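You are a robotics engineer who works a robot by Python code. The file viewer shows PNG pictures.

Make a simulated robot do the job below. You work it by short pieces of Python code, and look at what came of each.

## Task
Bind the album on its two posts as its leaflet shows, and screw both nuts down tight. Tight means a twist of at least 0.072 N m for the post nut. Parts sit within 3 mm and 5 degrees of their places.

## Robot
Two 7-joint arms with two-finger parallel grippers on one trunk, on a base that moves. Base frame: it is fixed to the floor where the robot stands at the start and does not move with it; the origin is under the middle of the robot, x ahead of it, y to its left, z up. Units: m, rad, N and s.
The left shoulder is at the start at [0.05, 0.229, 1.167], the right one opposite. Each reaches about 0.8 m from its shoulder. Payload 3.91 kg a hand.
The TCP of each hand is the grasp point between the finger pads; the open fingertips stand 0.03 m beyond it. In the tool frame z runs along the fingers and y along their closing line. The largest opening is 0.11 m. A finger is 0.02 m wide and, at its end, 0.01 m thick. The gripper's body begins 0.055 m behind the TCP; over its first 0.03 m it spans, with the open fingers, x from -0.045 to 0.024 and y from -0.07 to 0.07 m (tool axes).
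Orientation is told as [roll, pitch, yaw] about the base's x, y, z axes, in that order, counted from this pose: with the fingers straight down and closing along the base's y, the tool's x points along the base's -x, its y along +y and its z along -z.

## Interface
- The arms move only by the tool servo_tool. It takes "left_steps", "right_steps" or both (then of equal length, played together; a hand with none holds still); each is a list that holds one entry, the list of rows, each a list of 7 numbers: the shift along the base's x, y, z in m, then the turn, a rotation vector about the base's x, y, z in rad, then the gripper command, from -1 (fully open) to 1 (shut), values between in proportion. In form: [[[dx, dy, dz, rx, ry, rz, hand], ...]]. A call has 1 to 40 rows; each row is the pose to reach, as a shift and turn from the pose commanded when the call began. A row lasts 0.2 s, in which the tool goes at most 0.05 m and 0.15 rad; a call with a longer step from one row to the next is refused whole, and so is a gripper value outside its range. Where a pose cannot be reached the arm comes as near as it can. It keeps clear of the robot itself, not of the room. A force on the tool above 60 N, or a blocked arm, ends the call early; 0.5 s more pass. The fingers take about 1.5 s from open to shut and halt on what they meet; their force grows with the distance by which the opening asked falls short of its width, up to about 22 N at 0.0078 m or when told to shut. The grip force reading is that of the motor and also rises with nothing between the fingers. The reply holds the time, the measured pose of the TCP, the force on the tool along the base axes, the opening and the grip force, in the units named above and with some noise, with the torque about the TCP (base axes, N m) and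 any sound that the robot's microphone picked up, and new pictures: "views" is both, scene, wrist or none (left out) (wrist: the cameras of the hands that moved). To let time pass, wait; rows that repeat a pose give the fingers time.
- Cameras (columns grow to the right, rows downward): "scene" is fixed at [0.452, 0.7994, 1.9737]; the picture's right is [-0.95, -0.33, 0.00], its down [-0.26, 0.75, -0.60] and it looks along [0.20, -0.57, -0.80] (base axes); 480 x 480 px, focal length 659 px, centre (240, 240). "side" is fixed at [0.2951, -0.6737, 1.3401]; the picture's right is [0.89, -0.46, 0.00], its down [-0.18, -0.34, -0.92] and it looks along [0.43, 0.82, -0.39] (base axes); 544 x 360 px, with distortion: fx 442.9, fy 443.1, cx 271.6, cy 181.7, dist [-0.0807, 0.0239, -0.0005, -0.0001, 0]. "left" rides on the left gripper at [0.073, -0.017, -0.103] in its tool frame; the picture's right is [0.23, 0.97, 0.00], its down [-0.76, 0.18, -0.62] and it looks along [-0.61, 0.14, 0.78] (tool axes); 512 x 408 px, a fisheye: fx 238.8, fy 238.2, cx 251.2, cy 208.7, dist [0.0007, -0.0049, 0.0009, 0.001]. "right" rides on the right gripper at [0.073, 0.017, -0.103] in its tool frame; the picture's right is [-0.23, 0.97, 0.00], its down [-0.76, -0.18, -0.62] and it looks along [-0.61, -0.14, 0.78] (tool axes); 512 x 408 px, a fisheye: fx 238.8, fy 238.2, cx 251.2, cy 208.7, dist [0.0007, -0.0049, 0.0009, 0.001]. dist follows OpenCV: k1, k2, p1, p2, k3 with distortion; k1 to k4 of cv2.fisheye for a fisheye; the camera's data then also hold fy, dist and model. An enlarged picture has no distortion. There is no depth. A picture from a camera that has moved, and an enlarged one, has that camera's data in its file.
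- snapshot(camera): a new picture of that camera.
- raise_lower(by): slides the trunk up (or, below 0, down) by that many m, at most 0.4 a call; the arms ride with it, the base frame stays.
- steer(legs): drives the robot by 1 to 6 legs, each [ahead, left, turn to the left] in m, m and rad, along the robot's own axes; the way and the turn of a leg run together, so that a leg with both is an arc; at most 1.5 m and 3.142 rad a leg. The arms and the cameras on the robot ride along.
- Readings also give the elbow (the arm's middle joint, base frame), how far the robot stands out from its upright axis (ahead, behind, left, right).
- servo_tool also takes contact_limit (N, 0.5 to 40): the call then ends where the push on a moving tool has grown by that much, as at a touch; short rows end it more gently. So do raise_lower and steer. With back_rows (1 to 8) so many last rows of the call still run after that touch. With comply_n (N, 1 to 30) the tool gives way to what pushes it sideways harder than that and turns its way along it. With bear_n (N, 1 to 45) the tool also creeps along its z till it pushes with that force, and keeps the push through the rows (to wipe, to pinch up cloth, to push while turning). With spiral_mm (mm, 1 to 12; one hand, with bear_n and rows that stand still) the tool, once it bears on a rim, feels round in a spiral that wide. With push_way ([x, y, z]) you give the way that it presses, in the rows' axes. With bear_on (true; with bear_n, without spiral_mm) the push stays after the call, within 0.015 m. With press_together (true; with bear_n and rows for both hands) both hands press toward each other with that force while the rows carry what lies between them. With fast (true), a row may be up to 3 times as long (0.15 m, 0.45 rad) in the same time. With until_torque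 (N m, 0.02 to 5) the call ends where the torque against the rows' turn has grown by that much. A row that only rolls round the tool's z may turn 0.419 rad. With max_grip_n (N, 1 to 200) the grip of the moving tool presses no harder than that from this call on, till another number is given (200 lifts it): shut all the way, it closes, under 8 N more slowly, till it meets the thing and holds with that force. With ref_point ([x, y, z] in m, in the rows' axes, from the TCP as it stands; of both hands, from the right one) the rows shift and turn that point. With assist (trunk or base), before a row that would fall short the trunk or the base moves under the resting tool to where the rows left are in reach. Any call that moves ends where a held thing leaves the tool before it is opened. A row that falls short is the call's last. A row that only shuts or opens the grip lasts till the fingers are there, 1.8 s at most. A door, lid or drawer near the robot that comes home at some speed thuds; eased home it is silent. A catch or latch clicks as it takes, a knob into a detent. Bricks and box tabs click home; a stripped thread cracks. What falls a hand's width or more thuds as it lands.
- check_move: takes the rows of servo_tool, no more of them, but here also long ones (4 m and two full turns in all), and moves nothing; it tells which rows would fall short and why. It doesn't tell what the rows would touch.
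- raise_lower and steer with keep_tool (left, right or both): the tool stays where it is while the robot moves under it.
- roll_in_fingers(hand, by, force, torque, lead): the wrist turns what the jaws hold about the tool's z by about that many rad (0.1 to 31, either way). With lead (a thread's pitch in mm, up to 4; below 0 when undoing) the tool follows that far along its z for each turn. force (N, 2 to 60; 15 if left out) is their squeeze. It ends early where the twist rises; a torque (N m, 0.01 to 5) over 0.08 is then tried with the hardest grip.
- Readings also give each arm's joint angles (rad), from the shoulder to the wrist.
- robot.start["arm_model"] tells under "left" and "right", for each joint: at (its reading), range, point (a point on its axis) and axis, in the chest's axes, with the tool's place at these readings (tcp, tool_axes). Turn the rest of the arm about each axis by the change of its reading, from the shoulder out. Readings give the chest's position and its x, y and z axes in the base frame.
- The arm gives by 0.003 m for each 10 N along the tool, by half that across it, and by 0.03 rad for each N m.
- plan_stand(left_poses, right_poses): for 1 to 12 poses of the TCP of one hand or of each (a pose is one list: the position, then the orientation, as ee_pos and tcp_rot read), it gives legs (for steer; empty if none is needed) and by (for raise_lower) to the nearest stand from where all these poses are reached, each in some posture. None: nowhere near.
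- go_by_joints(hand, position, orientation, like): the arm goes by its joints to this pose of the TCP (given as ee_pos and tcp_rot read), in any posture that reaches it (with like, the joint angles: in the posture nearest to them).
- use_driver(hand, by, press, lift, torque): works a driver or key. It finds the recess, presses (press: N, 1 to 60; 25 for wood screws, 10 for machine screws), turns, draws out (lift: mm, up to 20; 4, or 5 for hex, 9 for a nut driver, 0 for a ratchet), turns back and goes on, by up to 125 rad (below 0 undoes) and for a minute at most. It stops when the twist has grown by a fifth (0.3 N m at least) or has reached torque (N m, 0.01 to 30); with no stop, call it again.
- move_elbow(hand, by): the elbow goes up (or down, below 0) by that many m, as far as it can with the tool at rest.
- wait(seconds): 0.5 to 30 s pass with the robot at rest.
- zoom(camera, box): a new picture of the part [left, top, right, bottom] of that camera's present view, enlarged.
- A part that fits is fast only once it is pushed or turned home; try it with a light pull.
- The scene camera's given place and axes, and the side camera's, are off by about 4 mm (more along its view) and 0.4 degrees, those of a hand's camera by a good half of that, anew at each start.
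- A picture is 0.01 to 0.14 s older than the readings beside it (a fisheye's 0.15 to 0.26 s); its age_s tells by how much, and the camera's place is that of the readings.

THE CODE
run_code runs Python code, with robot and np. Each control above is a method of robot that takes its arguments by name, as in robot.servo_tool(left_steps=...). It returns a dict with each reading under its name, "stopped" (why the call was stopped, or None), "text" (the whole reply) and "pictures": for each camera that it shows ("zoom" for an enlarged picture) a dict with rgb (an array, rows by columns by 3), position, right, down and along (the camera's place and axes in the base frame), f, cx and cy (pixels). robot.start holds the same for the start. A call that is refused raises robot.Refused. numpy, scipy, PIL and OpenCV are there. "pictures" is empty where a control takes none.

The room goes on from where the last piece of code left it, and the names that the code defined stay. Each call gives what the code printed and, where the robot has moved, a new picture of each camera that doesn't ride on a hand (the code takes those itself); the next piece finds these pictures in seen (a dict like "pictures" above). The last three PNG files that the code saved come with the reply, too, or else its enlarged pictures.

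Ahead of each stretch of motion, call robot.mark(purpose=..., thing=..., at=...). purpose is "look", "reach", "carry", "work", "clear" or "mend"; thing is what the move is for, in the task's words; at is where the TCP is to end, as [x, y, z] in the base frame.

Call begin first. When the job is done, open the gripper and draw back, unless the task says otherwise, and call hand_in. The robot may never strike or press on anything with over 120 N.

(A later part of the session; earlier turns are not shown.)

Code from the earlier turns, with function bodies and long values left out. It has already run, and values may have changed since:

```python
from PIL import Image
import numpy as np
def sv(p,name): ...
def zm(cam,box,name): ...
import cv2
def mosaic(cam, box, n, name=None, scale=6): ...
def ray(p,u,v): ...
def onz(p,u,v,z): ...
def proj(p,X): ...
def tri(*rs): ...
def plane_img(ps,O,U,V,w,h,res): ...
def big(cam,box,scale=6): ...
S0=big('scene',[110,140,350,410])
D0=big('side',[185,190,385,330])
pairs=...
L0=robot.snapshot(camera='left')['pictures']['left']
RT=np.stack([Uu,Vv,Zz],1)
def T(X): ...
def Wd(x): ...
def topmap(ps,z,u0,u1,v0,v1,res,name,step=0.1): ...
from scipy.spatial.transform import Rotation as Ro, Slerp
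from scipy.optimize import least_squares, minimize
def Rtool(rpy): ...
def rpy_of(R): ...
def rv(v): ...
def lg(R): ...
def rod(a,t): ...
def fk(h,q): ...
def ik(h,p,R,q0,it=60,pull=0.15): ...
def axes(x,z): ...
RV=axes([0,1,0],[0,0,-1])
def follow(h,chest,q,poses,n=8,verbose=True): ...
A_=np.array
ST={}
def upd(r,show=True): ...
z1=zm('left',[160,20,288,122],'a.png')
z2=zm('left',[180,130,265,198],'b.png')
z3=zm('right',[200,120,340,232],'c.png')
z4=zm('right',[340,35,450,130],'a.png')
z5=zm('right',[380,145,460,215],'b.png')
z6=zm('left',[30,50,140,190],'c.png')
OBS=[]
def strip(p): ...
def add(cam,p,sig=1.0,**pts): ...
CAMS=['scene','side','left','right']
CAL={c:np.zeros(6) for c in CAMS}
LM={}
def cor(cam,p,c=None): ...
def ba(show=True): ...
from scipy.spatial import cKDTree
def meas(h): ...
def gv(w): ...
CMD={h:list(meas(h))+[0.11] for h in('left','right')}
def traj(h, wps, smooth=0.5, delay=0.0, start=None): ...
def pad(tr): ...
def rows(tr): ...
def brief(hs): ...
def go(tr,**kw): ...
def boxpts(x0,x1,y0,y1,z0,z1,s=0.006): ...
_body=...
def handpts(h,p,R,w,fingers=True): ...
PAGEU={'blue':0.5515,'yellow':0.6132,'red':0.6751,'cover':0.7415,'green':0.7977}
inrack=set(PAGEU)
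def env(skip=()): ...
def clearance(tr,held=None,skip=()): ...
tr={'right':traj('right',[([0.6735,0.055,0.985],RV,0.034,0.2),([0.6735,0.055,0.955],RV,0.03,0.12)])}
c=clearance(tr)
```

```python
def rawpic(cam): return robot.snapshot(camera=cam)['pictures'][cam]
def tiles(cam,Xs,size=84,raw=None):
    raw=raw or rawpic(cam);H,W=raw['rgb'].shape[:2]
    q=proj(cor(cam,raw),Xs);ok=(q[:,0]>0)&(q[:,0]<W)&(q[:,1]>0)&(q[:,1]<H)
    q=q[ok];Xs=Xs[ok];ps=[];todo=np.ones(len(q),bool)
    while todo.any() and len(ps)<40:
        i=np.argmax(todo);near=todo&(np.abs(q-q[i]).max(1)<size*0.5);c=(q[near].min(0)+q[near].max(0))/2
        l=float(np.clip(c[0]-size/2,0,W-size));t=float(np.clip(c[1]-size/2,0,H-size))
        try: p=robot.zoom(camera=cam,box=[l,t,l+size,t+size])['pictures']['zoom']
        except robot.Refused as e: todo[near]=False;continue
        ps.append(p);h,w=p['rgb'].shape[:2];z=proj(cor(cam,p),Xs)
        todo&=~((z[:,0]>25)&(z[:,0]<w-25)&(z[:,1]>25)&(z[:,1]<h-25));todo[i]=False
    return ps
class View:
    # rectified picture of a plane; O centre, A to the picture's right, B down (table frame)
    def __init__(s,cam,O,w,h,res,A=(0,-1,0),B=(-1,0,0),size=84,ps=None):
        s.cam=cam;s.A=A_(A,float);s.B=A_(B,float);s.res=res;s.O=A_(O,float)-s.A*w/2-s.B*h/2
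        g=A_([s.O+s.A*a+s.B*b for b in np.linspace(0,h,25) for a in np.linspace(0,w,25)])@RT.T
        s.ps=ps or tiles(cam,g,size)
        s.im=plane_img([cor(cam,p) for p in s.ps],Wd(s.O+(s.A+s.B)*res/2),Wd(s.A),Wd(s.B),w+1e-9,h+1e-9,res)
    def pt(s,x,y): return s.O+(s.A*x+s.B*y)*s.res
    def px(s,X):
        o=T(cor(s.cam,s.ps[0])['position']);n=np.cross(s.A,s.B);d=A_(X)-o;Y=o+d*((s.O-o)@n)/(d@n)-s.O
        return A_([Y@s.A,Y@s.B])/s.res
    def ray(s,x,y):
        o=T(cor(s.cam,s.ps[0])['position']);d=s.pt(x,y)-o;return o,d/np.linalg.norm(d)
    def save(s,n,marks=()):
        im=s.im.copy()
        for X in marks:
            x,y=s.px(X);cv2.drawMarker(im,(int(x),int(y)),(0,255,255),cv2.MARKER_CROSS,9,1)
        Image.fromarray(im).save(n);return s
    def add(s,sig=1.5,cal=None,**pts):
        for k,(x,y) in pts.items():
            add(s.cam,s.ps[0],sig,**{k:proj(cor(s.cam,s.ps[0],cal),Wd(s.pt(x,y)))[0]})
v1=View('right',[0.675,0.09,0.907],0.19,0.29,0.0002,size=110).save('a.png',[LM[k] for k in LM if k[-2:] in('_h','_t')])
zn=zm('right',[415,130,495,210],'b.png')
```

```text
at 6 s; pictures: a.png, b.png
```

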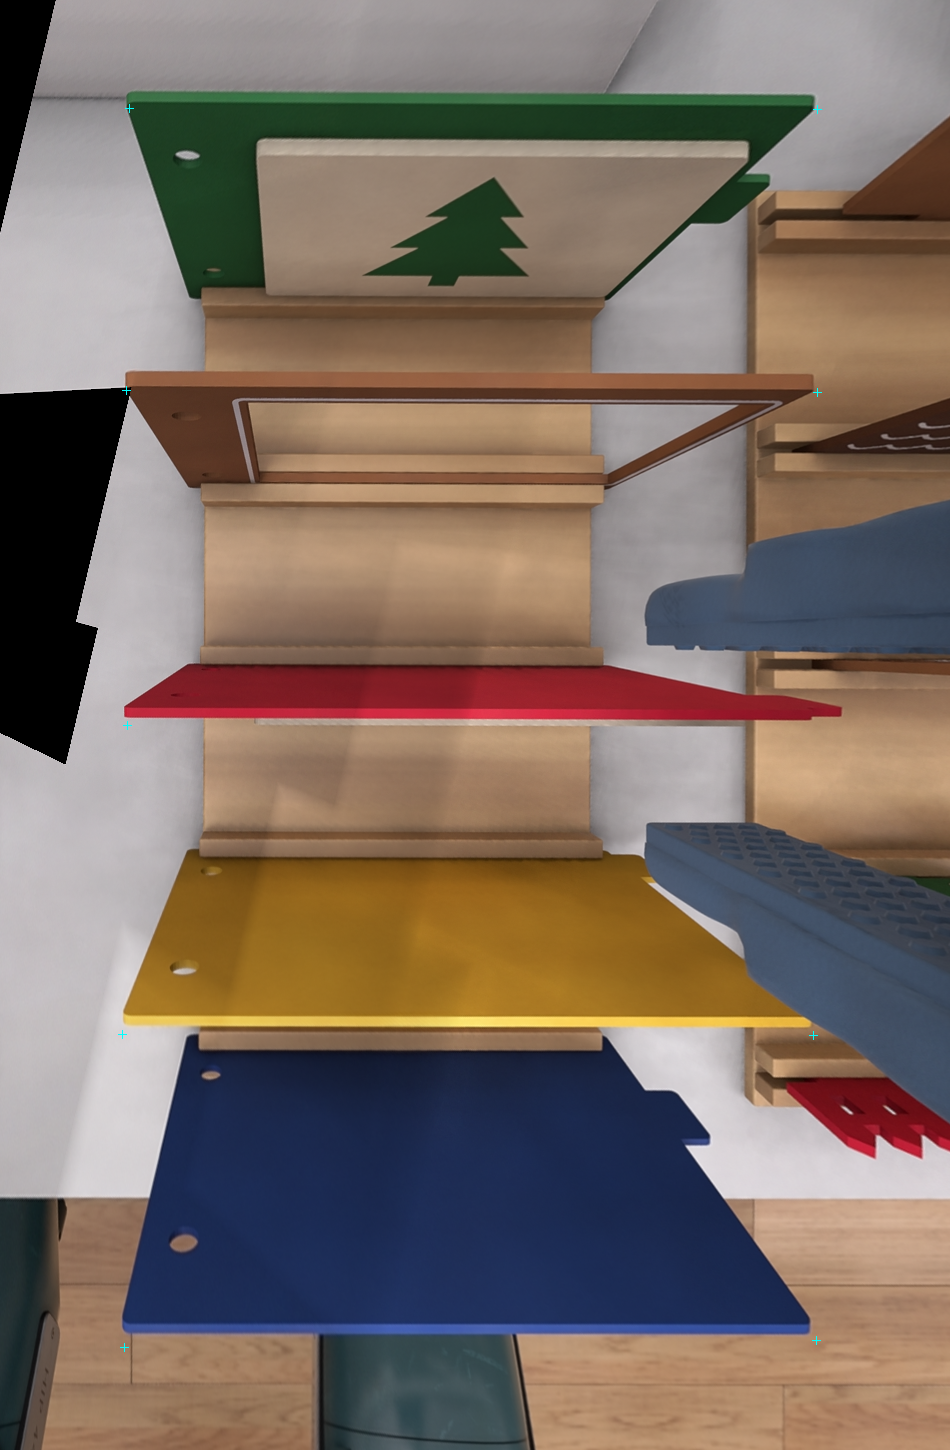

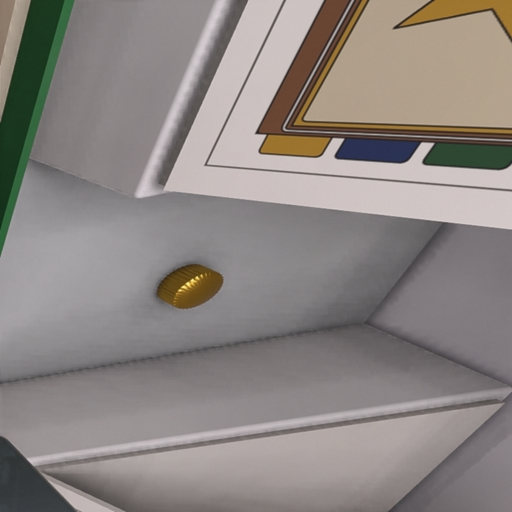

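```python
PRI={};DIST=[]
def ba(show=True):
    names=sorted({o[2] for o in OBS if sum(1 for x in OBS if x[2]==o[2])>1 or o[2] in PRI})
    obs=[o for o in OBS if o[2] in names]
    X0=[PRI[n][0] if n in PRI else tri(*[ray(cor(o[0],o[1]),o[3],o[4]) for o in obs if o[2]==n])[0] for n in names]
    views=sorted({(o[0],)+tuple(o[1]['position']) for o in obs if o[0] in('left','right')})
    ci=A_([CAMS.index(o[0]) for o in obs]);li=A_([names.index(o[2]) for o in obs])
    vi=A_([views.index((o[0],)+tuple(o[1]['position'])) if o[0] in('left','right') else len(views) for o in obs])
    Ms=[]
    for o in obs:
        u_,s_,v_=np.linalg.svd(np.stack([o[1]['right'],o[1]['down'],o[1]['along']],1));Ms.append(u_@v_)
    Ms=A_(Ms);Ps=A_([o[1]['position'] for o in obs]);F=A_([o[1]['f'] for o in obs]);UV=A_([[o[3]-o[1]['cx'],o[4]-o[1]['cy']] for o in obs]);SG=A_([o[5] for o in obs])
    pri=A_([[.004,.004,.006,.007,.007,.007]]*2+[[.002,.002,.003,.004,.004,.004]]*2)
    nv=len(views);pi=[(names.index(n),)+PRI[n] for n in PRI if n in names];di=[(names.index(a),names.index(b),d,s) for a,b,d,s in DIST]
    def f(x):
        C=x[:24].reshape(4,6);Vw=np.vstack([x[24:24+6*nv].reshape(nv,6),np.zeros(6)]);X=x[24+6*nv:].reshape(-1,3)
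        c=C[ci]+Vw[vi]
        Y=np.einsum('nji,nj->ni',Ms,X[li]-Ps)-c[:,:3]
        Y=Ro.from_rotvec(-c[:,3:]).apply(Y)
        return np.concatenate([((Y[:,:2]/Y[:,2:]*F[:,None]-UV)/SG[:,None]).ravel(),(C/pri).ravel(),(Vw[:nv]/A_([.0002]*3+[.0007]*3)).ravel()]+[W@(X[i]-P) for i,P,W in pi]+[[(np.linalg.norm(X[a]-X[b])-d)/s] for a,b,d,s in di])
    s=least_squares(f,np.r_[np.concatenate([CAL[c] for c in CAMS]),np.zeros(6*nv),np.ravel(X0)],x_scale=0.001,loss='soft_l1',f_scale=2)
    sd=np.sqrt(np.diag(np.linalg.inv(s.jac.T@s.jac)))
    for i,c in enumerate(CAMS):
        CAL[c]=s.x[6*i:6*i+6]
        if show: print(c,(CAL[c]*1000).round(1),(sd[6*i:6*i+6]*1000).round(1))
    for i,n in enumerate(names):
        j=24+6*nv+3*i;LM[n]=T(s.x[j:j+3])
        if show is True or (show and n.startswith(show)): print(n,LM[n].round(4),(sd[j:j+3]*1000).round(1))
    res=s.fun[:2*len(obs)].reshape(-1,2);print('rms',np.sqrt((res**2).mean()),[(o[0],o[2],e.round(1)) for o,e in zip(obs,res) if np.abs(e).max()>2.5])
def toolpri(name,h,x,sig):
    p,R=meas(h);PRI[name]=(Wd(p+R@A_(x)),np.diag(1/A_(sig))@(RT@R).T)
v1.add(3,green_h=(129,97),green_t=(813,101),cover_h=(129,378),cover_t=(811,382),red_h=(126,711),yel_h=(125,1020),yel_t=(809,1023),blue_h=(124,1328),blue_t=(808,1330))
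v1.add(1.5,Ktip=(648,733.5));toolpri('Ktip','right',[0.008,0,0.0295],[.002,.0002,.001])
DIST=[('base_c1','base_c2',.1,.0003),('base_c3','base_c4',.1,.0003),('base_c1','base_c4',.14,.0003),('base_c2','base_c3',.14,.0003)]+[('sp%da'%i,'sp%db'%i,.06,.0002) for i in(1,2,3)]
ba()
print('nut2',T(tri(ray(cor('scene',S0),452,114),ray(cor('right',zn),192,286))[0]))
```

```text
scene [-0.6  0.3 -1.5 -0.2  0.2  0.6] [3.1 3.2 2.4 2.4 2.3 2.4]
side [ 1.1  0.7 -5.9  5.6  2.  -1.2] [2.2 2.6 1.8 2.5 2.3 2.5]
left [ 1.4  0.2 -0.1 -0.8  0.8 -0.8] [1.2 1.4 1.5 2.7 2.6 2.5]
right [-1.2  0.9  2.1  1.4 -1.7 -0.5] [0.7 1.1 1.4 2.5 2.3 2.4]
Ktip [0.6744 0.0633 0.9246] [0.3 1.1 1. ]
base_c1 [0.5446 0.3854 0.8046] [0.9 0.7 1.8]
base_c2 [0.6445 0.3854 0.8046] [0.9 0.8 1.8]
base_c3 [0.6441 0.2454 0.8045] [0.7 0.7 1.8]
base_c4 [0.5441 0.2455 0.8038] [0.7 0.7 1.7]
blue_h [0.5525 0.1594 0.906 ] [0.7 0.7 1.7]
blue_t [0.5522 0.0204 0.9045] [0.6 0.8 1.7]
cover_h [0.7436 0.1588 0.9057] [0.7 0.7 1.8]
cover_t [0.7431 0.021  0.9059] [0.7 0.7 1.8]
green_h [0.8    0.1585 0.9058] [0.8 0.8 1.8]
green_t [0.7997 0.021  0.9059] [0.8 0.9 1.9]
jig1 [0.5315 0.3981 0.8043] [0.9 0.9 1.8]
jig2 [0.6572 0.3983 0.8037] [1.  0.9 2. ]
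jig4 [0.5312 0.2328 0.8032] [0.7 0.7 1.8]
postA_top [0.5644 0.3752 0.8335] [0.9 0.8 1.8]
postB_top [0.6244 0.3751 0.8338] [0.9 0.8 1.8]
rack1 [0.5443 0.1548 0.8061] [0.8 0.9 1.8]
rack2 [0.5442 0.0252 0.8048] [0.8 0.9 1.8]
red_h [0.6767 0.1589 0.9062] [0.7 0.6 1.7]
sp1a [0.7441 0.3249 0.8196] [0.8 0.8 1.8]
sp1b [0.8041 0.3249 0.8197] [0.8 0.9 1.9]
sp2a [0.7489 0.3683 0.8195] [0.9 0.8 1.9]
sp2b [0.8088 0.3681 0.8199] [0.9 0.9 1.9]
sp3a [0.7444 0.4148 0.8198] [1.  0.9 1.9]
sp3b [0.8044 0.4147 0.8198] [1.  0.9 1.9]
yel_h [0.6145 0.1597 0.9053] [0.6 0.6 1.7]
yel_t [0.6142 0.0212 0.9051] [0.7 0.8 1.7]
rms 0.29243264818004316 []
nut2 [ 0.96955757 -0.06348247  0.80740122]
at 6 s; pictures: none, as the robot has not moved
```

```python
def grip_row(t,w): return t+[(t[-1][0],t[-1][1],w)]
tr={'right':grip_row(traj('right',[([0.6746,0.055,0.911],RV,0.022,0.1)],smooth=0.4),0.0)}
r=go(tr)
R1=rawpic('right');sv(R1,'a.png')
# page frame: x toward holes, y = top direction, z = face normal; origin in the middle of the plate
PG0=np.stack([[0,1,0],[0,0,1],[-1,0,0]],1).astype(float)
HO_C=A_([0.69,0.16,1.0]);HO_G=rv([0,0,np.radians(-52)])@rv([0,np.radians(42),0])
def page_in_right(k):
    p,R=meas('right');return R.T@(A_([PAGEU[k],0.0898,0.8555])-p),R.T
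PAGEU.update(blue=0.5524,yellow=0.6144,red=0.6766,cover=0.7433,green=0.7998)
def ho_poses(c,Q,back):
    RR=HO_G@Q.T;pR=HO_C-RR@c
    RL=HO_G@axes([0,1,0],[1,0,0]);pL=HO_C+HO_G@A_([-0.03-back,0.005,0])
    return pR,RR,pL,RL
cR,QR=page_in_right('red');print(cR)
def plan_meet(k,ldelay=0.8,lvia=[]):
    pR,RR,pL,RL=ho_poses(cR,QR,0.025)
    p=CMD['right'][0]
    tr={'right':traj('right',[(p+[0,0,0.03],None,0,0.08),(p+[0,0,0.125],None,0,0.2),(pR,RR,0,0.2)]),
        'left':traj('left',lvia+[(pL-RL[:,2]*0.05,RL,0.11,0.2),(pL,RL,0.11,0.1)],delay=ldelay)}
    pts=boxpts(-.004,.001,-.078,.07,-.05,.05)@QR.T+cR
    print(len(tr['right']),len(tr['left']))
    return tr,clearance(tr,('right',pts),skip=(k,))
tr,c=plan_meet('red',1.4)
```

```text
STOP None ["right joints allow a turn about the tool's z of: [3.491, -2.618]"]
  right t 8.0 p [0.6765 0.0546 0.9105] dp [ 1.9 -0.4 -0.5] dr [-0.    -0.003 -0.001] F [2.5 0.2 1. ] M [-0.04 -0.25  0.  ] w 0.005 22.2
[ 0.03520227 -0.00008027  0.05500001]
16 31
  hands [99 99 99 99 99 99 99 99 99 99 99 99 99 99 99 99 99 99 99 99 99 99 95 80 66 54 46 42 29 20 17]
  L-env [99 99 99 99 99 99 99 99 99 99 99 99 99 99 99 99 99 99 99 99 99 99 99 99 99 99 99 99 92 83 81]
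  R-env [41 42 42 42 42 51 47 39 34 32 33 36 42 48 52 54 54 54 54 54 54 54 54 54 54 54 54 54 54 54 54]
  every row is in reach
at 8 s; pictures: scene, side, a.png
```

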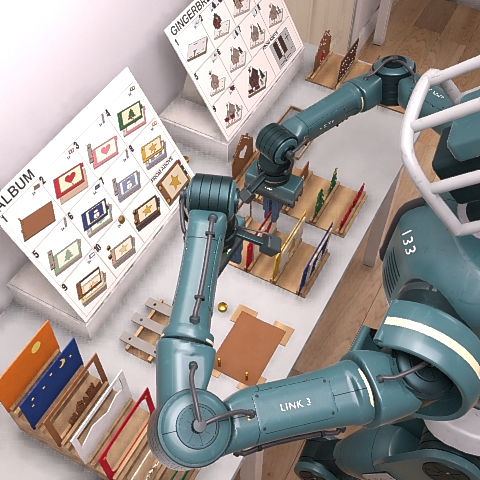

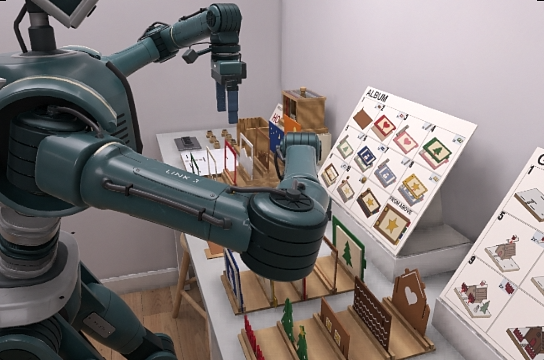

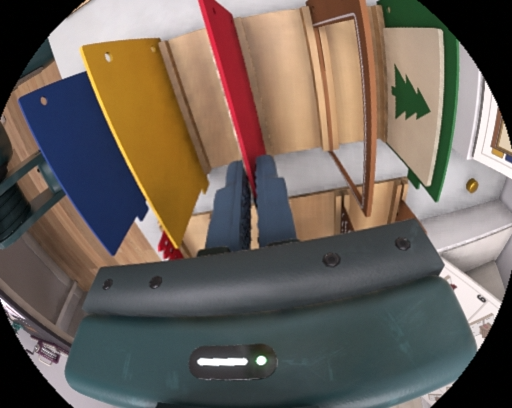

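```python
v2=View('right',[0.675,0.09,0.812],0.19,0.30,0.0003,size=130).save('b.png')
cR[1]=0.0015
def plan_meet(k,ldelay=0.0,lvia=[],du=0.0,back=0.025):
    pR,RR,pL,RL=ho_poses(cR,QR,back)
    p=CMD['right'][0]
    tr={'right':traj('right',[(p+[du,0,0.003],None,0,0.03),(p+[du,0,0.025],None,0,0.08),(p+[du,0,0.125],None,0,0.2),(pR,RR,0,0.2)]),
        'left':traj('left',lvia+[(pL-RL[:,2]*0.05,RL,0.11,0.2),(pL,RL,0.11,0.1)],delay=ldelay)}
    pts=boxpts(-.004,.001,-.078,.07,-.05,.05)@QR.T+cR
    print(len(tr['right']),len(tr['left']))
    return tr,clearance(tr,('right',pts),skip=(k,))
tr,c=plan_meet('red',0.0,du=0.002)
if c.min()>0.012:
    robot.mark(purpose='carry',thing='red heart page',at=Wd(tr['right'][-1][0]).tolist())
    go(tr);inrack.discard('red')
    Image.fromarray(np.hstack([rawpic('left')['rgb'],rawpic('right')['rgb']])).save('a.png')
    print(ST['left_joint angles'],ST['right_joint angles'],ST['chest position'])
```

```text
16 24
  hands [99 99 99 99 99 99 99 99 99 99 99 99 99 99 99 94 79 65 53 46 41 27 19 17]
  L-env [99 99 99 99 99 99 99 99 99 99 99 99 99 99 99 99 99 99 99 99 99 92 83 81]
  R-env [41 42 42 42 42 49 51 42 36 33 33 36 41 48 52 54 54 54 54 54 54 54 54 54]
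  every row is in reach
STOP None ["left joints allow a turn about the tool's z of: [3.84, -4.712]", "right joints allow a turn about the tool's z of: [3.316, -3.316]"]
  right t 13.1 p [0.6852 0.1117 1.0413] dp [ 1.   1.4 -0.7] dr [-0.001  0.002 -0.007] F [-0.4  0.5 -0.5] M [-0.02  0.01 -0.03] w 0.0046 22.5
  left t 13.1 p [0.67   0.1945 1.0365] dp [ 1.2 -0.7 -0.3] dr [ 0.004 -0.002 -0.001] F [-0.2  1.   0.6] M [0.03 0.   0.01] w 0.1101 0.0
[1.58, 0.717, -1.592, 2.231, 0.997, -0.901, -0.759] [1.356, 0.602, -1.204, 1.534, -1.052, 1.604, 0.319] [0.2773, 0.1442, 1.1672]
at 13 s; pictures: scene, side, b.png, a.png
```

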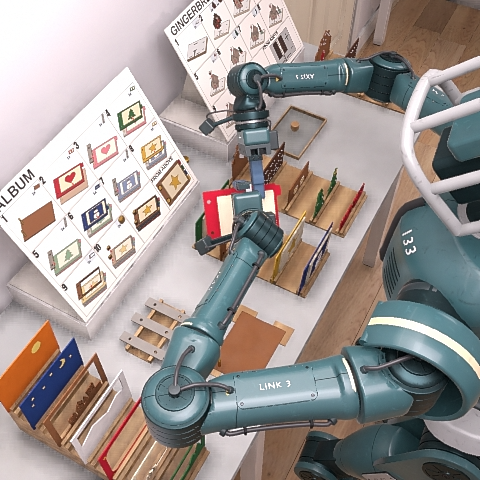

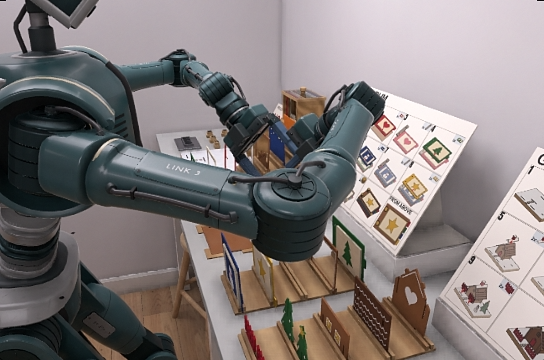

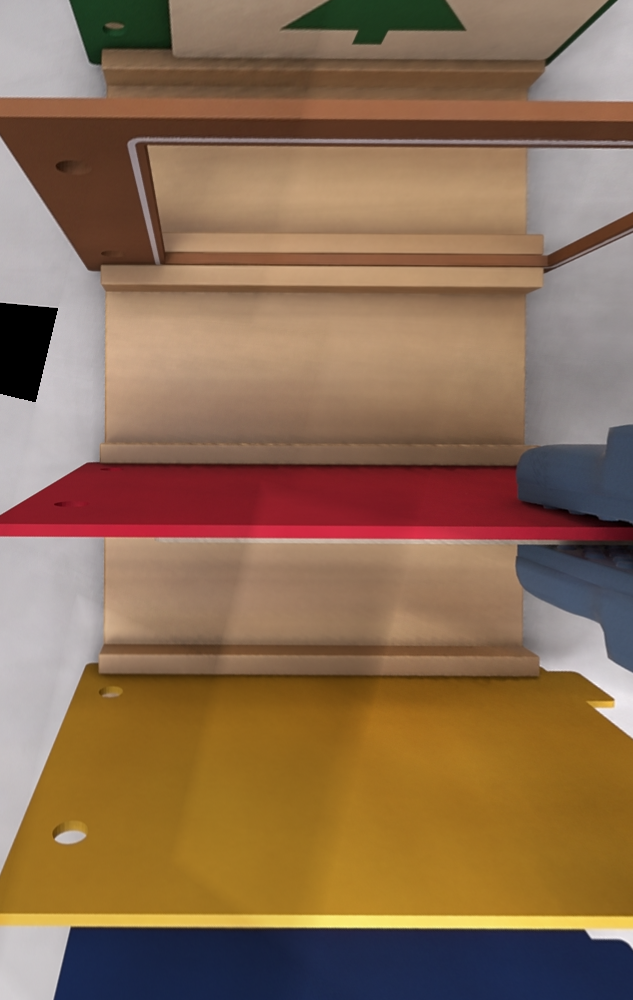

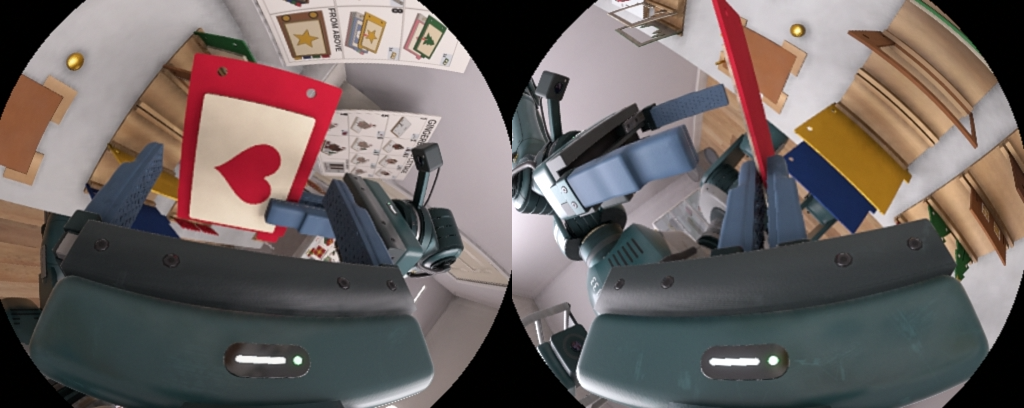

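```python
def toolview(h,z,cx,w,hh,res,size=100,cam=None):
    p,R=meas(h);v=View(cam or h,p+R@A_([cx,0,z]),w,hh,res,A=-R[:,0],B=-R[:,1],size=size);v.tool=(p,R);return v
vl=toolview('left',0.054,-0.01,0.18,0.17,0.0002).save('a.png')
vb=View('left',[0.6,0.28,0.8043],0.16,0.2,0.00025).save('b.png',[LM[k] for k in LM if k[:3] in('bas','jig','pos')])
vc=View('right',[0.6,0.31,0.8043],0.2,0.2,0.00025).save('c.png',[LM[k] for k in LM if k[:3] in('bas','jig','pos')])
p,R=meas('right');pl,Rl=meas('left');print('predicted centre in left tool',Rl.T@(p+R@cR-pl))
```

```text
predicted centre in left tool [-0.00379756 -0.00128537  0.05417627]
at 13 s; pictures: a.png, b.png, c.png
```

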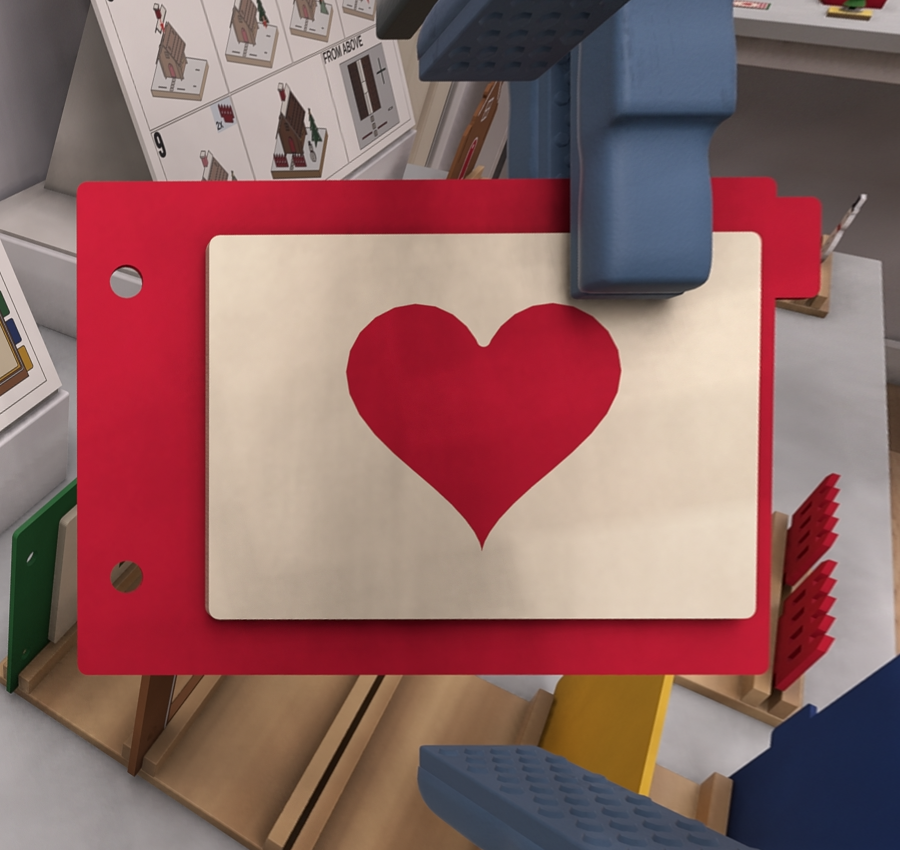

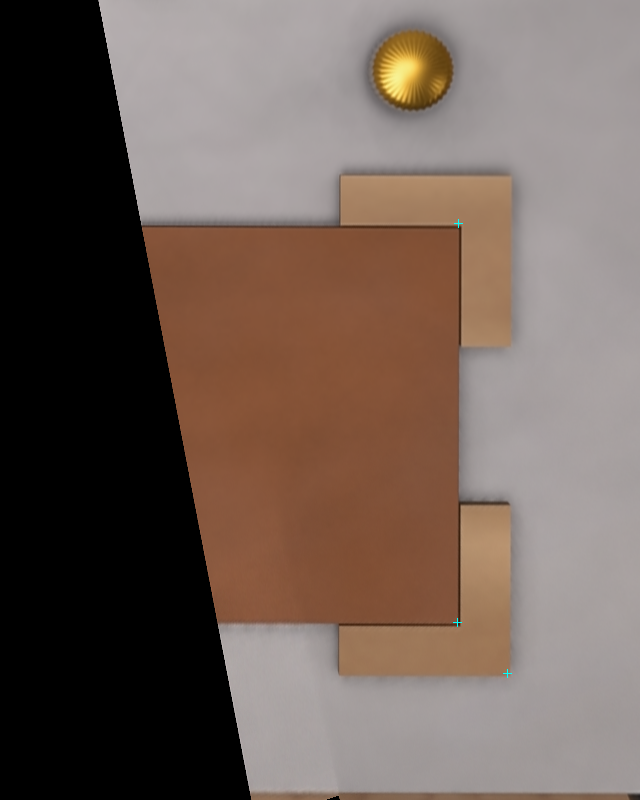

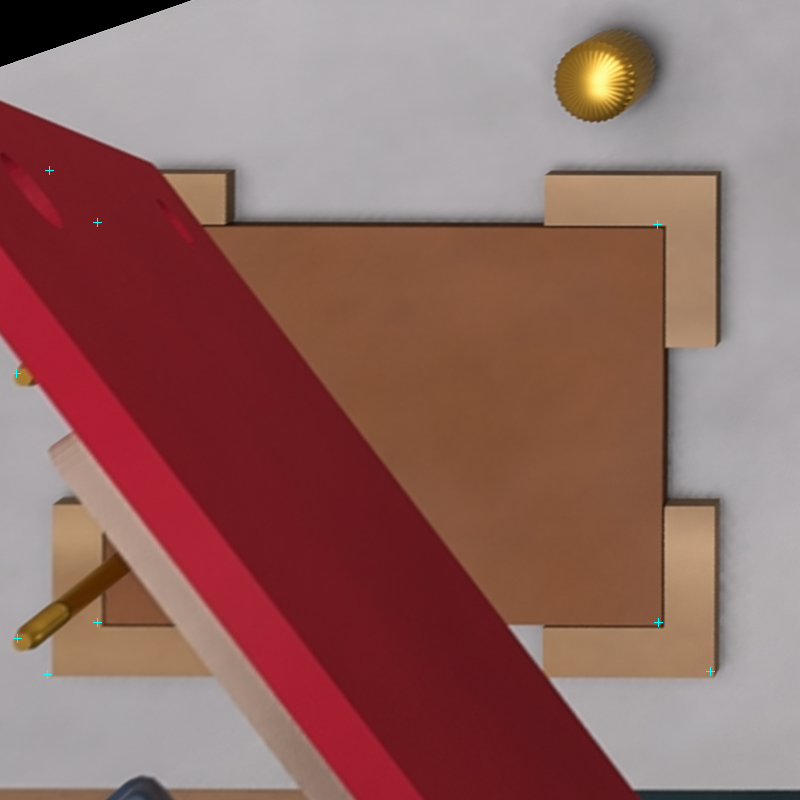

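```python
from scipy.ndimage import map_coordinates, gaussian_filter1d
vl.add(1.0,KtipL=(421,413.5));toolpri('KtipL','left',[0.008,0,0.0295],[.002,.0002,.001])
vb.add(1.0,base_c3=(460,226.5),base_c4=(459,624.5));vb.add(2,jig4=(510,675))
vc.add(1.0,base_c3=(665,226.5),base_c4=(663,626),base_c1=(103,626.5));vc.add(2,postA_top=(22,641),jig1=(52,676),jig4=(716,677))
ba(('base','post','K'))
def profile(v,P0,P1,n,lat=None):
    a=v.px(P0);b=v.px(P1);s=np.linspace(0,1,n)[:,None];q=a+(b-a)*s
    t=A_([b[1]-a[1],a[0]-b[0]]);t/=np.linalg.norm(t)
    im=v.imf if hasattr(v,'imf') else v.im.astype(np.float32);v.imf=im
    c=np.mean([np.stack([map_coordinates(im[...,k],[q[:,1]+o*t[1]-.5,q[:,0]+o*t[0]-.5],order=1,mode='nearest') for k in range(3)],1) for o in (lat or [0])],0)
    return q,c
def edge(v,P0,P1,thr=22,lat=(-2,0,2)):
    n=int(np.linalg.norm(A_(P1)-P0)/v.res*3)
    q,c=profile(v,P0,P1,n,lat);d=np.linalg.norm(c-c[:6].mean(0),axis=1)
    if not (d>thr).any(): return None
    i=np.argmax(d>thr);g=np.linalg.norm(gaussian_filter1d(c,2,axis=0,order=1),axis=1)
    lo=max(0,i-5);j=lo+np.argmax(g[lo:i+8]);return q[j]
def fit_page(v,C,Q,rng=0.004,free=6,name='a.png'):
    # C: middle of the plate's face, Q: columns (to holes, top, into the page)
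    for it in range(2):
        E=[]
        for ax,sg,half,ts in((0,1,.07,np.linspace(-.044,.044,16)),(0,-1,.07,np.linspace(-.047,.047,24)),(1,1,.05,np.linspace(-.064,.064,28)),(1,-1,.05,np.linspace(-.064,.064,28))):
            for t in ts:
                P=C+Q[:,ax]*sg*half+Q[:,1-ax]*t;n=Q[:,ax]*sg
                rr=rng if it==0 else 0.0012
                if ax==0 and sg<0 and it==0: continue
                q=edge(v,P-n*rr,P+n*rr)
                if q is not None: E.append((ax,sg*half,q))
        O=v.ray(0,0)[0];D=A_([v.ray(*e[2])[1] for e in E]);ax=A_([e[0] for e in E]);hv=A_([e[1] for e in E])
        def f(x):
            c=C+x[:3];q=Q@rv(x[3:]);X=(O+D*(((c-O)@q[:,2])/(D@q[:,2]))[:,None]-c)@q
            return np.r_[(X[np.arange(len(E)),ax]-hv)/0.0001,x[3:5]/0.03,x[:3]/0.005]
        s=least_squares(f,np.zeros(6),x_scale=0.001,loss='soft_l1');s=least_squares(f,s.x,x_scale=0.001,loss='cauchy')
        C=C+s.x[:3];Q=Q@rv(s.x[3:])
    im=v.im.copy();ok=np.abs(s.fun[:len(E)])<2
    for e,o in zip(E,ok): cv2.circle(im,(int(e[2][0]),int(e[2][1])),2,(0,255,0) if o else (255,0,255),-1)
    for sg in(1,-1):
        x,y=v.px(C+Q@A_([.06,sg*.03,0]));cv2.drawMarker(im,(int(x),int(y)),(0,255,255),cv2.MARKER_CROSS,9,1)
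    Image.fromarray(im).save(name)
    print('inliers',ok.sum(),'of',len(E),'rms mm',(np.sqrt((s.fun[:len(E)][ok]**2).mean())*0.1).round(3))
    return C,Q
def page_in_left(z,x=-0.005,name='a.png',rng=0.004):
    v=toolview('left',z,-0.01,0.18,0.13,0.0002);p,R=v.tool
    C,Q=fit_page(v,p+R@A_([x,0,z]),R,name=name,rng=rng)
    print('in tool',(R.T@(C-p)*1000).round(2),'rot',lg(R.T@Q).round(4));return C,Q
C,Q=page_in_left(0.055)
```

```text
scene [-0.8  0.5 -1.3 -0.2  0.7 -1.2] [3.  3.1 1.9 2.3 2.2 1.9]
side [ 1.8 -0.3 -5.8  4.5  0.8 -1.2] [1.9 2.1 1.7 1.9 1.9 2.3]
left [ 2.2  0.1 -0.1  0.9 -0.3 -2.9] [0.6 0.8 0.7 2.2 2.  2. ]
right [-1.5  1.1  2.2  2.9 -1.2 -2.1] [0.5 0.7 0.7 1.9 1.7 1.8]
Ktip [0.6744 0.0634 0.9247] [0.3 0.9 1. ]
KtipL [0.6902 0.1824 1.0166] [0.6 0.9 0.7]
base_c1 [0.5437 0.3851 0.8045] [0.5 0.4 0.6]
base_c2 [0.6437 0.3851 0.8044] [0.5 0.4 0.7]
base_c3 [0.6435 0.245  0.804 ] [0.3 0.3 0.6]
base_c4 [0.5435 0.2451 0.8039] [0.3 0.3 0.6]
postA_top [0.5637 0.3749 0.8334] [0.5 0.4 0.7]
postB_top [0.6237 0.3748 0.8336] [0.5 0.4 0.7]
rms 0.2959665233028153 []
inliers 84 of 85 rms mm 0.035
in tool [-5.1  -0.14 55.93] rot [-0.0174 -0.0088 -0.0038]
at 13 s; pictures: a.png
```

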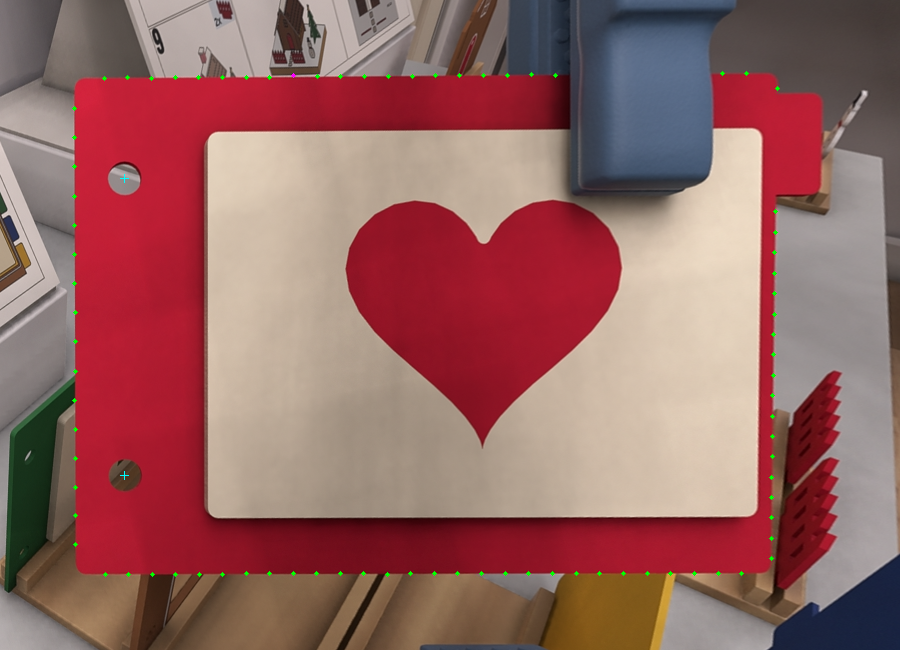

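```python
def aim(h,p,R):
    pm,Rm=meas(h);return CMD[h][0]+(A_(p)-pm),R@Rm.T@CMD[h][1]
pt,Rt=aim('left',C-Q@A_([-0.005,0,0.0233]),Q)
tr={'left':grip_row(traj('left',[(pt,Rt,0.11,0.06)],smooth=0.4),0.0)}
print(robot.check_move(**rows(tr))['text'])
robot.mark(purpose='reach',thing='red heart page',at=Wd(pt).tolist())
r=go(tr,max_grip_n=15);brief(['right'])
C,Q=page_in_left(0.0235)
Image.fromarray(np.hstack([rawpic('left')['rgb'],rawpic('right')['rgb']])).save('b.png')
zz=zm('right',[180,70,300,190],'c.png')
```

```text
every row is in reach
STOP None ["left joints allow a turn about the tool's z of: [3.84, -4.712]"]
  left t 15.1 p [0.6839 0.1765 1.0144] dp [ 0.3 -0.1 -0.1] dr [0.002 0.004 0.004] F [ 0.9 -0.8  0.5] M [-0.02 -0.02 -0.06] w 0.0993 14.0
  right t 15.1 p [0.6849 0.1118 1.041 ] dp [ 0.8  1.4 -1. ] dr [-0.001  0.002 -0.007] F [-0.1  1.  -0.2] M [ 0.01  0.06 -0.02] w 0.0046 21.6
inliers 60 of 63 rms mm 0.041
in tool [-3.8  -0.04 22.93] rot [-0.0042 -0.0022  0.008 ]
at 15 s; pictures: scene, side, a.png, b.png, c.png
```

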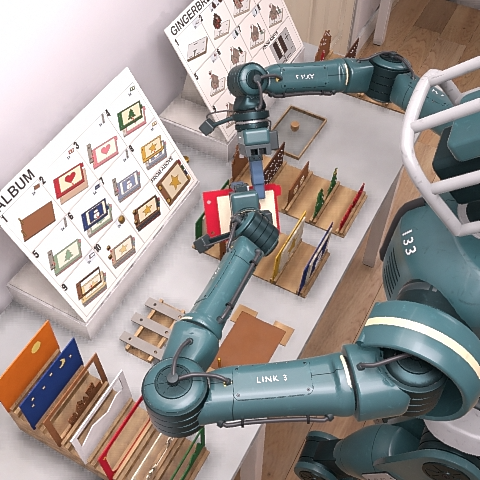

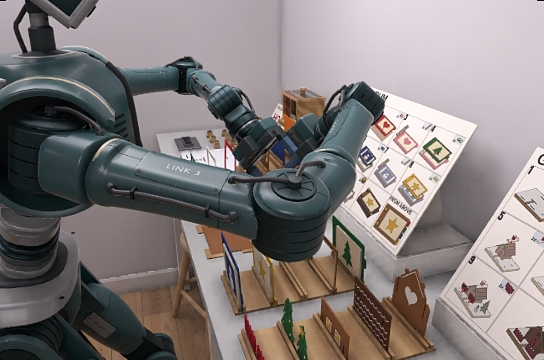

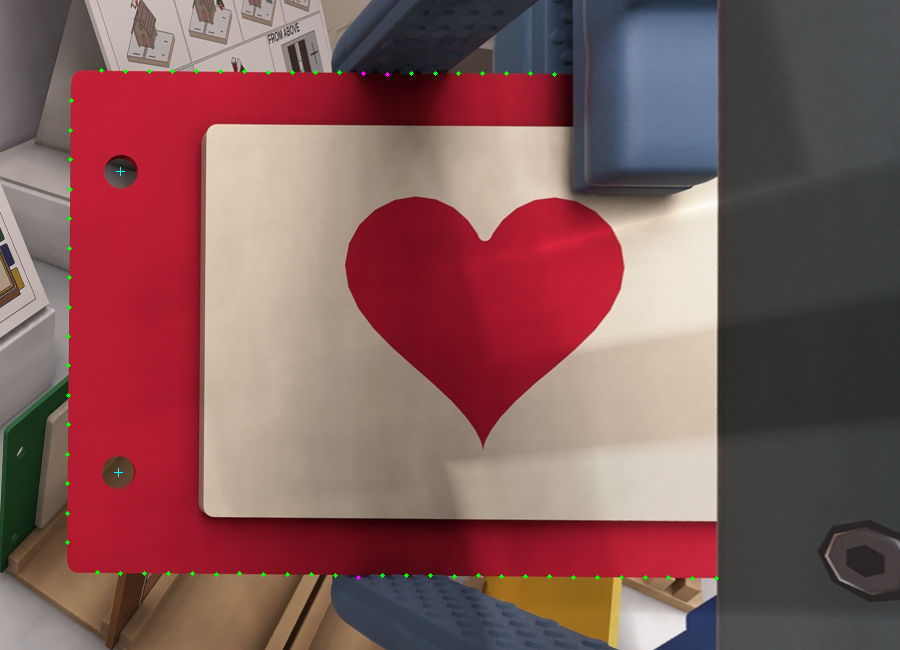

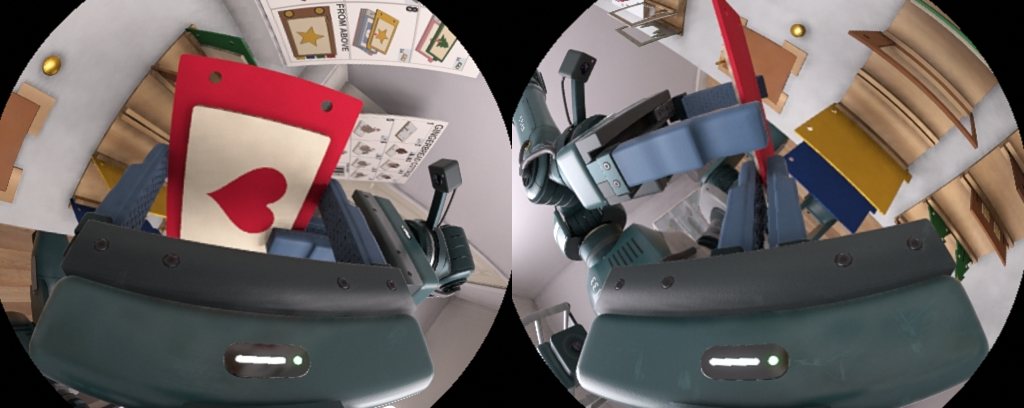

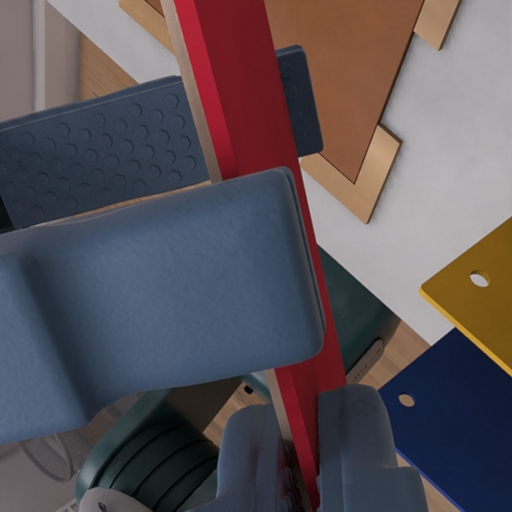

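```python
def release_right(thing):
    p,R,w=CMD['right'];p1=p-R[:,2]*0.05
    robot.mark(purpose='clear',thing=thing,at=Wd(p1).tolist())
    return go({'right':[(p,R,0.03)]+traj('right',[(p1,R,0.03,0.12)],smooth=0.4,start=(p,R,0.03))})
r=release_right('red heart page');brief(['left'])
C,Q=page_in_left(0.023)
p,R=meas('left');cL=R.T@(C-p);QL=R.T@Q
POST=(LM['postA_top']+LM['postB_top'])/2
def place_pose(zface):
    R=RV@QL.T;return A_([POST[0],POST[1]-0.06,zface])-R@cL,R
def carry_page(thing):
    ph,Rh=place_pose(0.842)
    tr={'left':traj('left',[(ph+[0,0,0.05],Rh,0,0.2),(ph,Rh,0,0.08)])}
    c=clearance(tr,('left',boxpts(-.078,.07,-.05,.05,0,.002)@QL.T+cL))
    if c.min()>0.012:
        robot.mark(purpose='carry',thing=thing,at=Wd(ph-[0,0,0.025]).tolist())
        return go(tr)
if ST['left_grip_width']>0.097 and abs(cL[2]-0.023)<0.002:
    carry_page('red heart page')
    vh=View('left',[POST[0],POST[1]-0.01,0.8335],0.08,0.12,0.0001,size=70).save('b.png',[LM['postA_top'],LM['postB_top']])
```

```text
STOP None ["right joints allow a turn about the tool's z of: [3.316, -3.316]"]
  right t 16.9 p [0.7062 0.0828 1.0787] dp [ 1.6 -1.3 -0.6] dr [-0.002  0.002 -0.007] F [ 1.  -0.  -0.8] M [-0.03 -0.02 -0.02] w 0.0302 0.0
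  left t 16.9 p [0.6841 0.1767 1.0144] dp [ 0.5  0.2 -0.1] dr [0.003 0.003 0.004] F [-0.1  0.3 -0.7] M [ 0.02  0.01 -0.01] w 0.0992 14.2
inliers 65 of 69 rms mm 0.032
in tool [-3.77 -0.07 23.  ] rot [-0.005  -0.0005  0.0074]
  hands [31 41 55 61 72 87 99 99 99 99 99 99 99 99 99]
  L-env [50 46 41 41 38 36 36 38 49 64 73 75 75 75 75]
  R-env [99 99 99 99 99 99 99 99 99 99 99 99 99 99 99]
  every row is in reach
STOP None ["left joints allow a turn about the tool's z of: [2.967, -3.142]"]
  left t 20.4 p [0.5963 0.3196 0.8638] dp [ 2.5  1.  -1.2] dr [ 0.     0.001 -0.002] F [0.6 0.3 0.2] M [-0.03  0.02 -0.01] w 0.0992 14.0
at 20 s; pictures: scene, side, a.png, b.png
```

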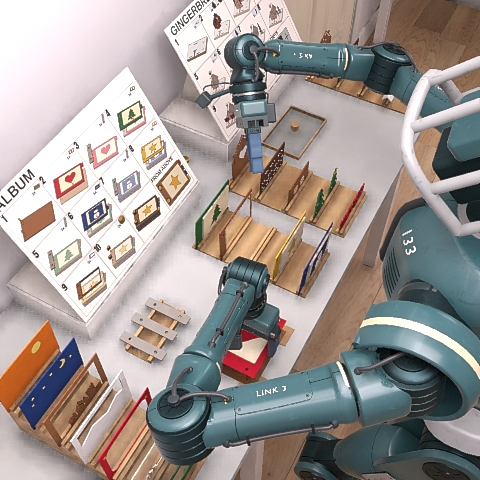

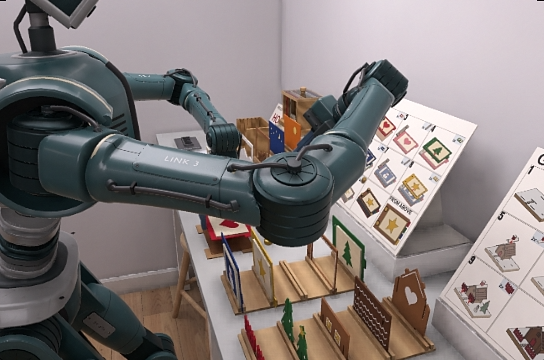

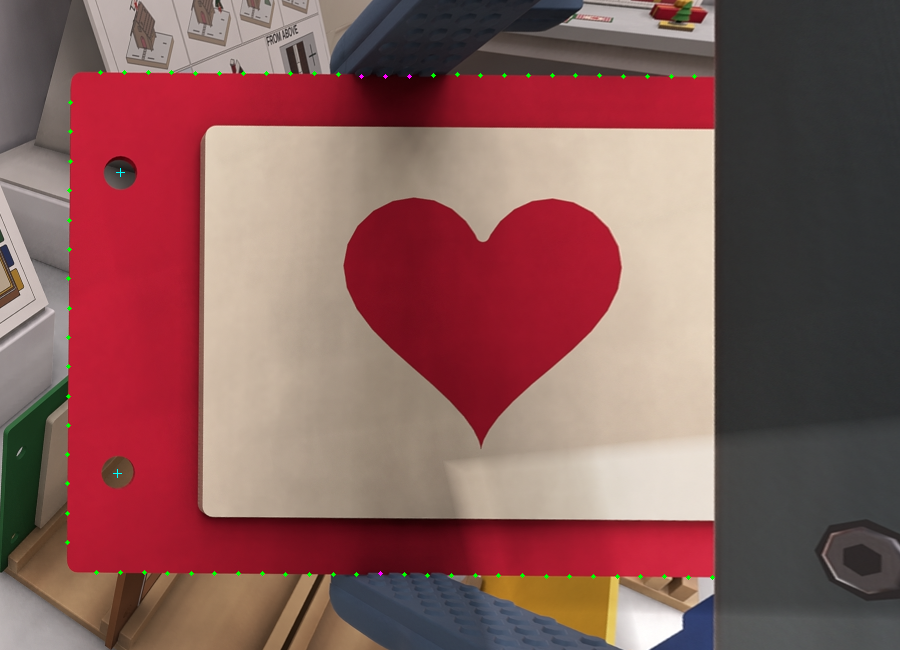

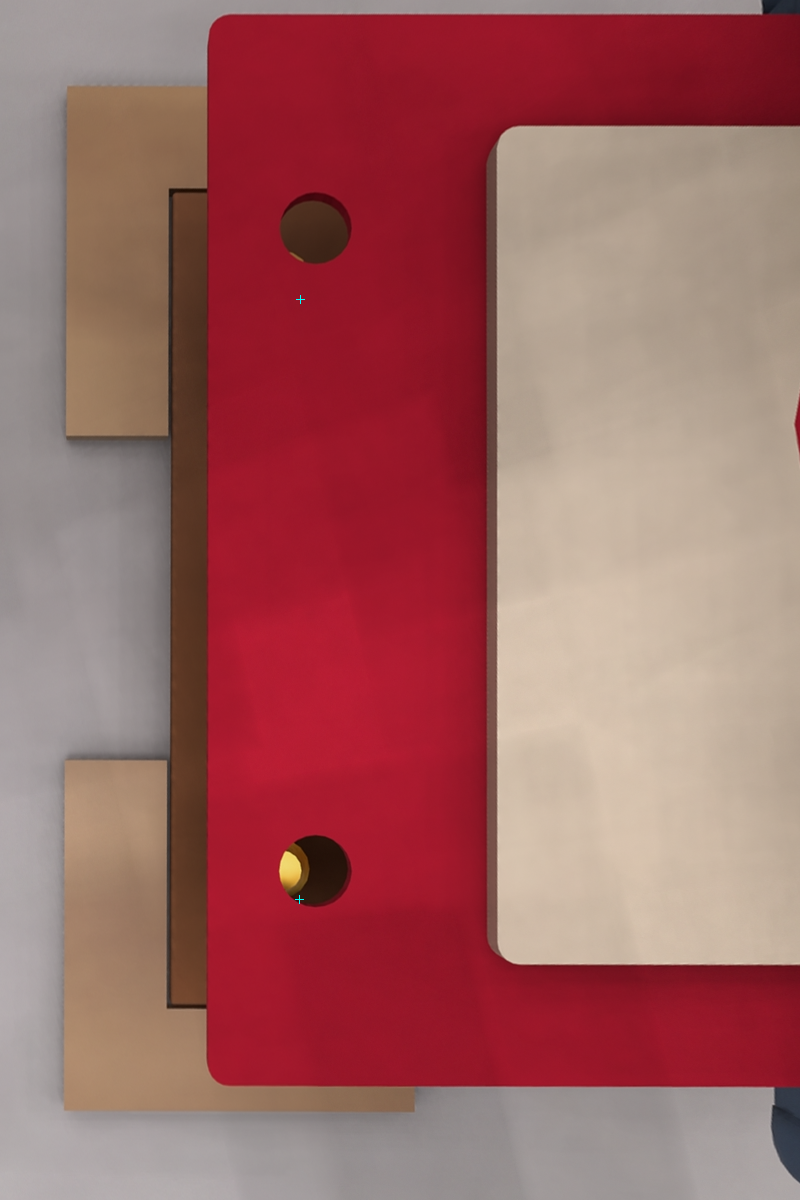

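```python
print(T(vh.ps[0]['position']),T(vh.ps[-1]['position']))
vh2=View('left',[POST[0],POST[1]-0.01,0.8335],0.08,0.12,0.0001,size=70).save('b.png',[LM[k] for k in('postA_top','postB_top','base_c1','base_c2','jig1','jig2')])
print(T(vh2.ps[0]['position']),T(vh2.ps[-1]['position']))
p,R=meas('left');print(p+R@A_([0.073,-0.017,-0.103]))
print({k:ST[k] for k in ST if k.startswith(('left_j','chest','robot'))})
def fkpose(h):
    p,R,_,_=fk(h,ST[h+'_joint angles']);Rc=A_(ST['chest axes']).T
    return T(A_(ST['chest position'])+Rc@p),RT.T@Rc@R
print(fkpose('left')[0],p)
def camintool(pic,p,R):
    M=RT.T@np.stack([pic['right'],pic['down'],pic['along']],1);return R.T@(T(pic['position'])-p),R.T@M
print(camintool(vh2.ps[0],p,R));print(camintool(vl.ps[0],*vl.tool))
print(camintool(L0,T(robot.start['left_ee_pos']),RT.T@Rtool(robot.start['left_tcp_rot'])))
```

```text
[0.5803333  0.39276922 0.9666    ] [0.5803333  0.39276922 0.9666    ]
[0.5803333  0.39276922 0.9666    ] [0.5803333  0.39276922 0.9666    ]
[0.57953827 0.39240967 0.96697309]
{'left_joint angles': [1.396, 0.723, -1.78, 2.122, 1.288, -1.368, -0.12], 'robot x, y, heading': [0.2754, 0.1447, -0.165], 'chest position': [0.2769, 0.1438, 1.1667], 'chest axes': [[0.9861, -0.1664, 0.0], [0.1664, 0.9861, 0.0], [0.0, 0.0, 1.0]]}
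[0.59623603 0.3187306  0.86385739] [0.59632812 0.31960573 0.8638    ]
(array([ 0.07335471, -0.01620074, -0.10263134]), array([[ 0.22598056, -0.76076771, -0.60839547],
       [ 0.97413743,  0.1759119 ,  0.14176907],
       [-0.00081882, -0.62472779,  0.78085544]]))
(array([ 0.07355628, -0.01780982, -0.1026504 ]), array([[ 0.22810639, -0.75996783, -0.60860015],
       [ 0.97361539,  0.17809124,  0.14247303],
       [-0.00000381, -0.62512508,  0.78050588]]))
(array([ 0.07170156, -0.01640152, -0.101512  ]), array([[ 0.22730119, -0.76117632, -0.6074817 ],
       [ 0.97379844,  0.17637585,  0.14348132],
       [-0.0020465 , -0.62423818,  0.78124982]]))
at 20 s; pictures: b.png
```

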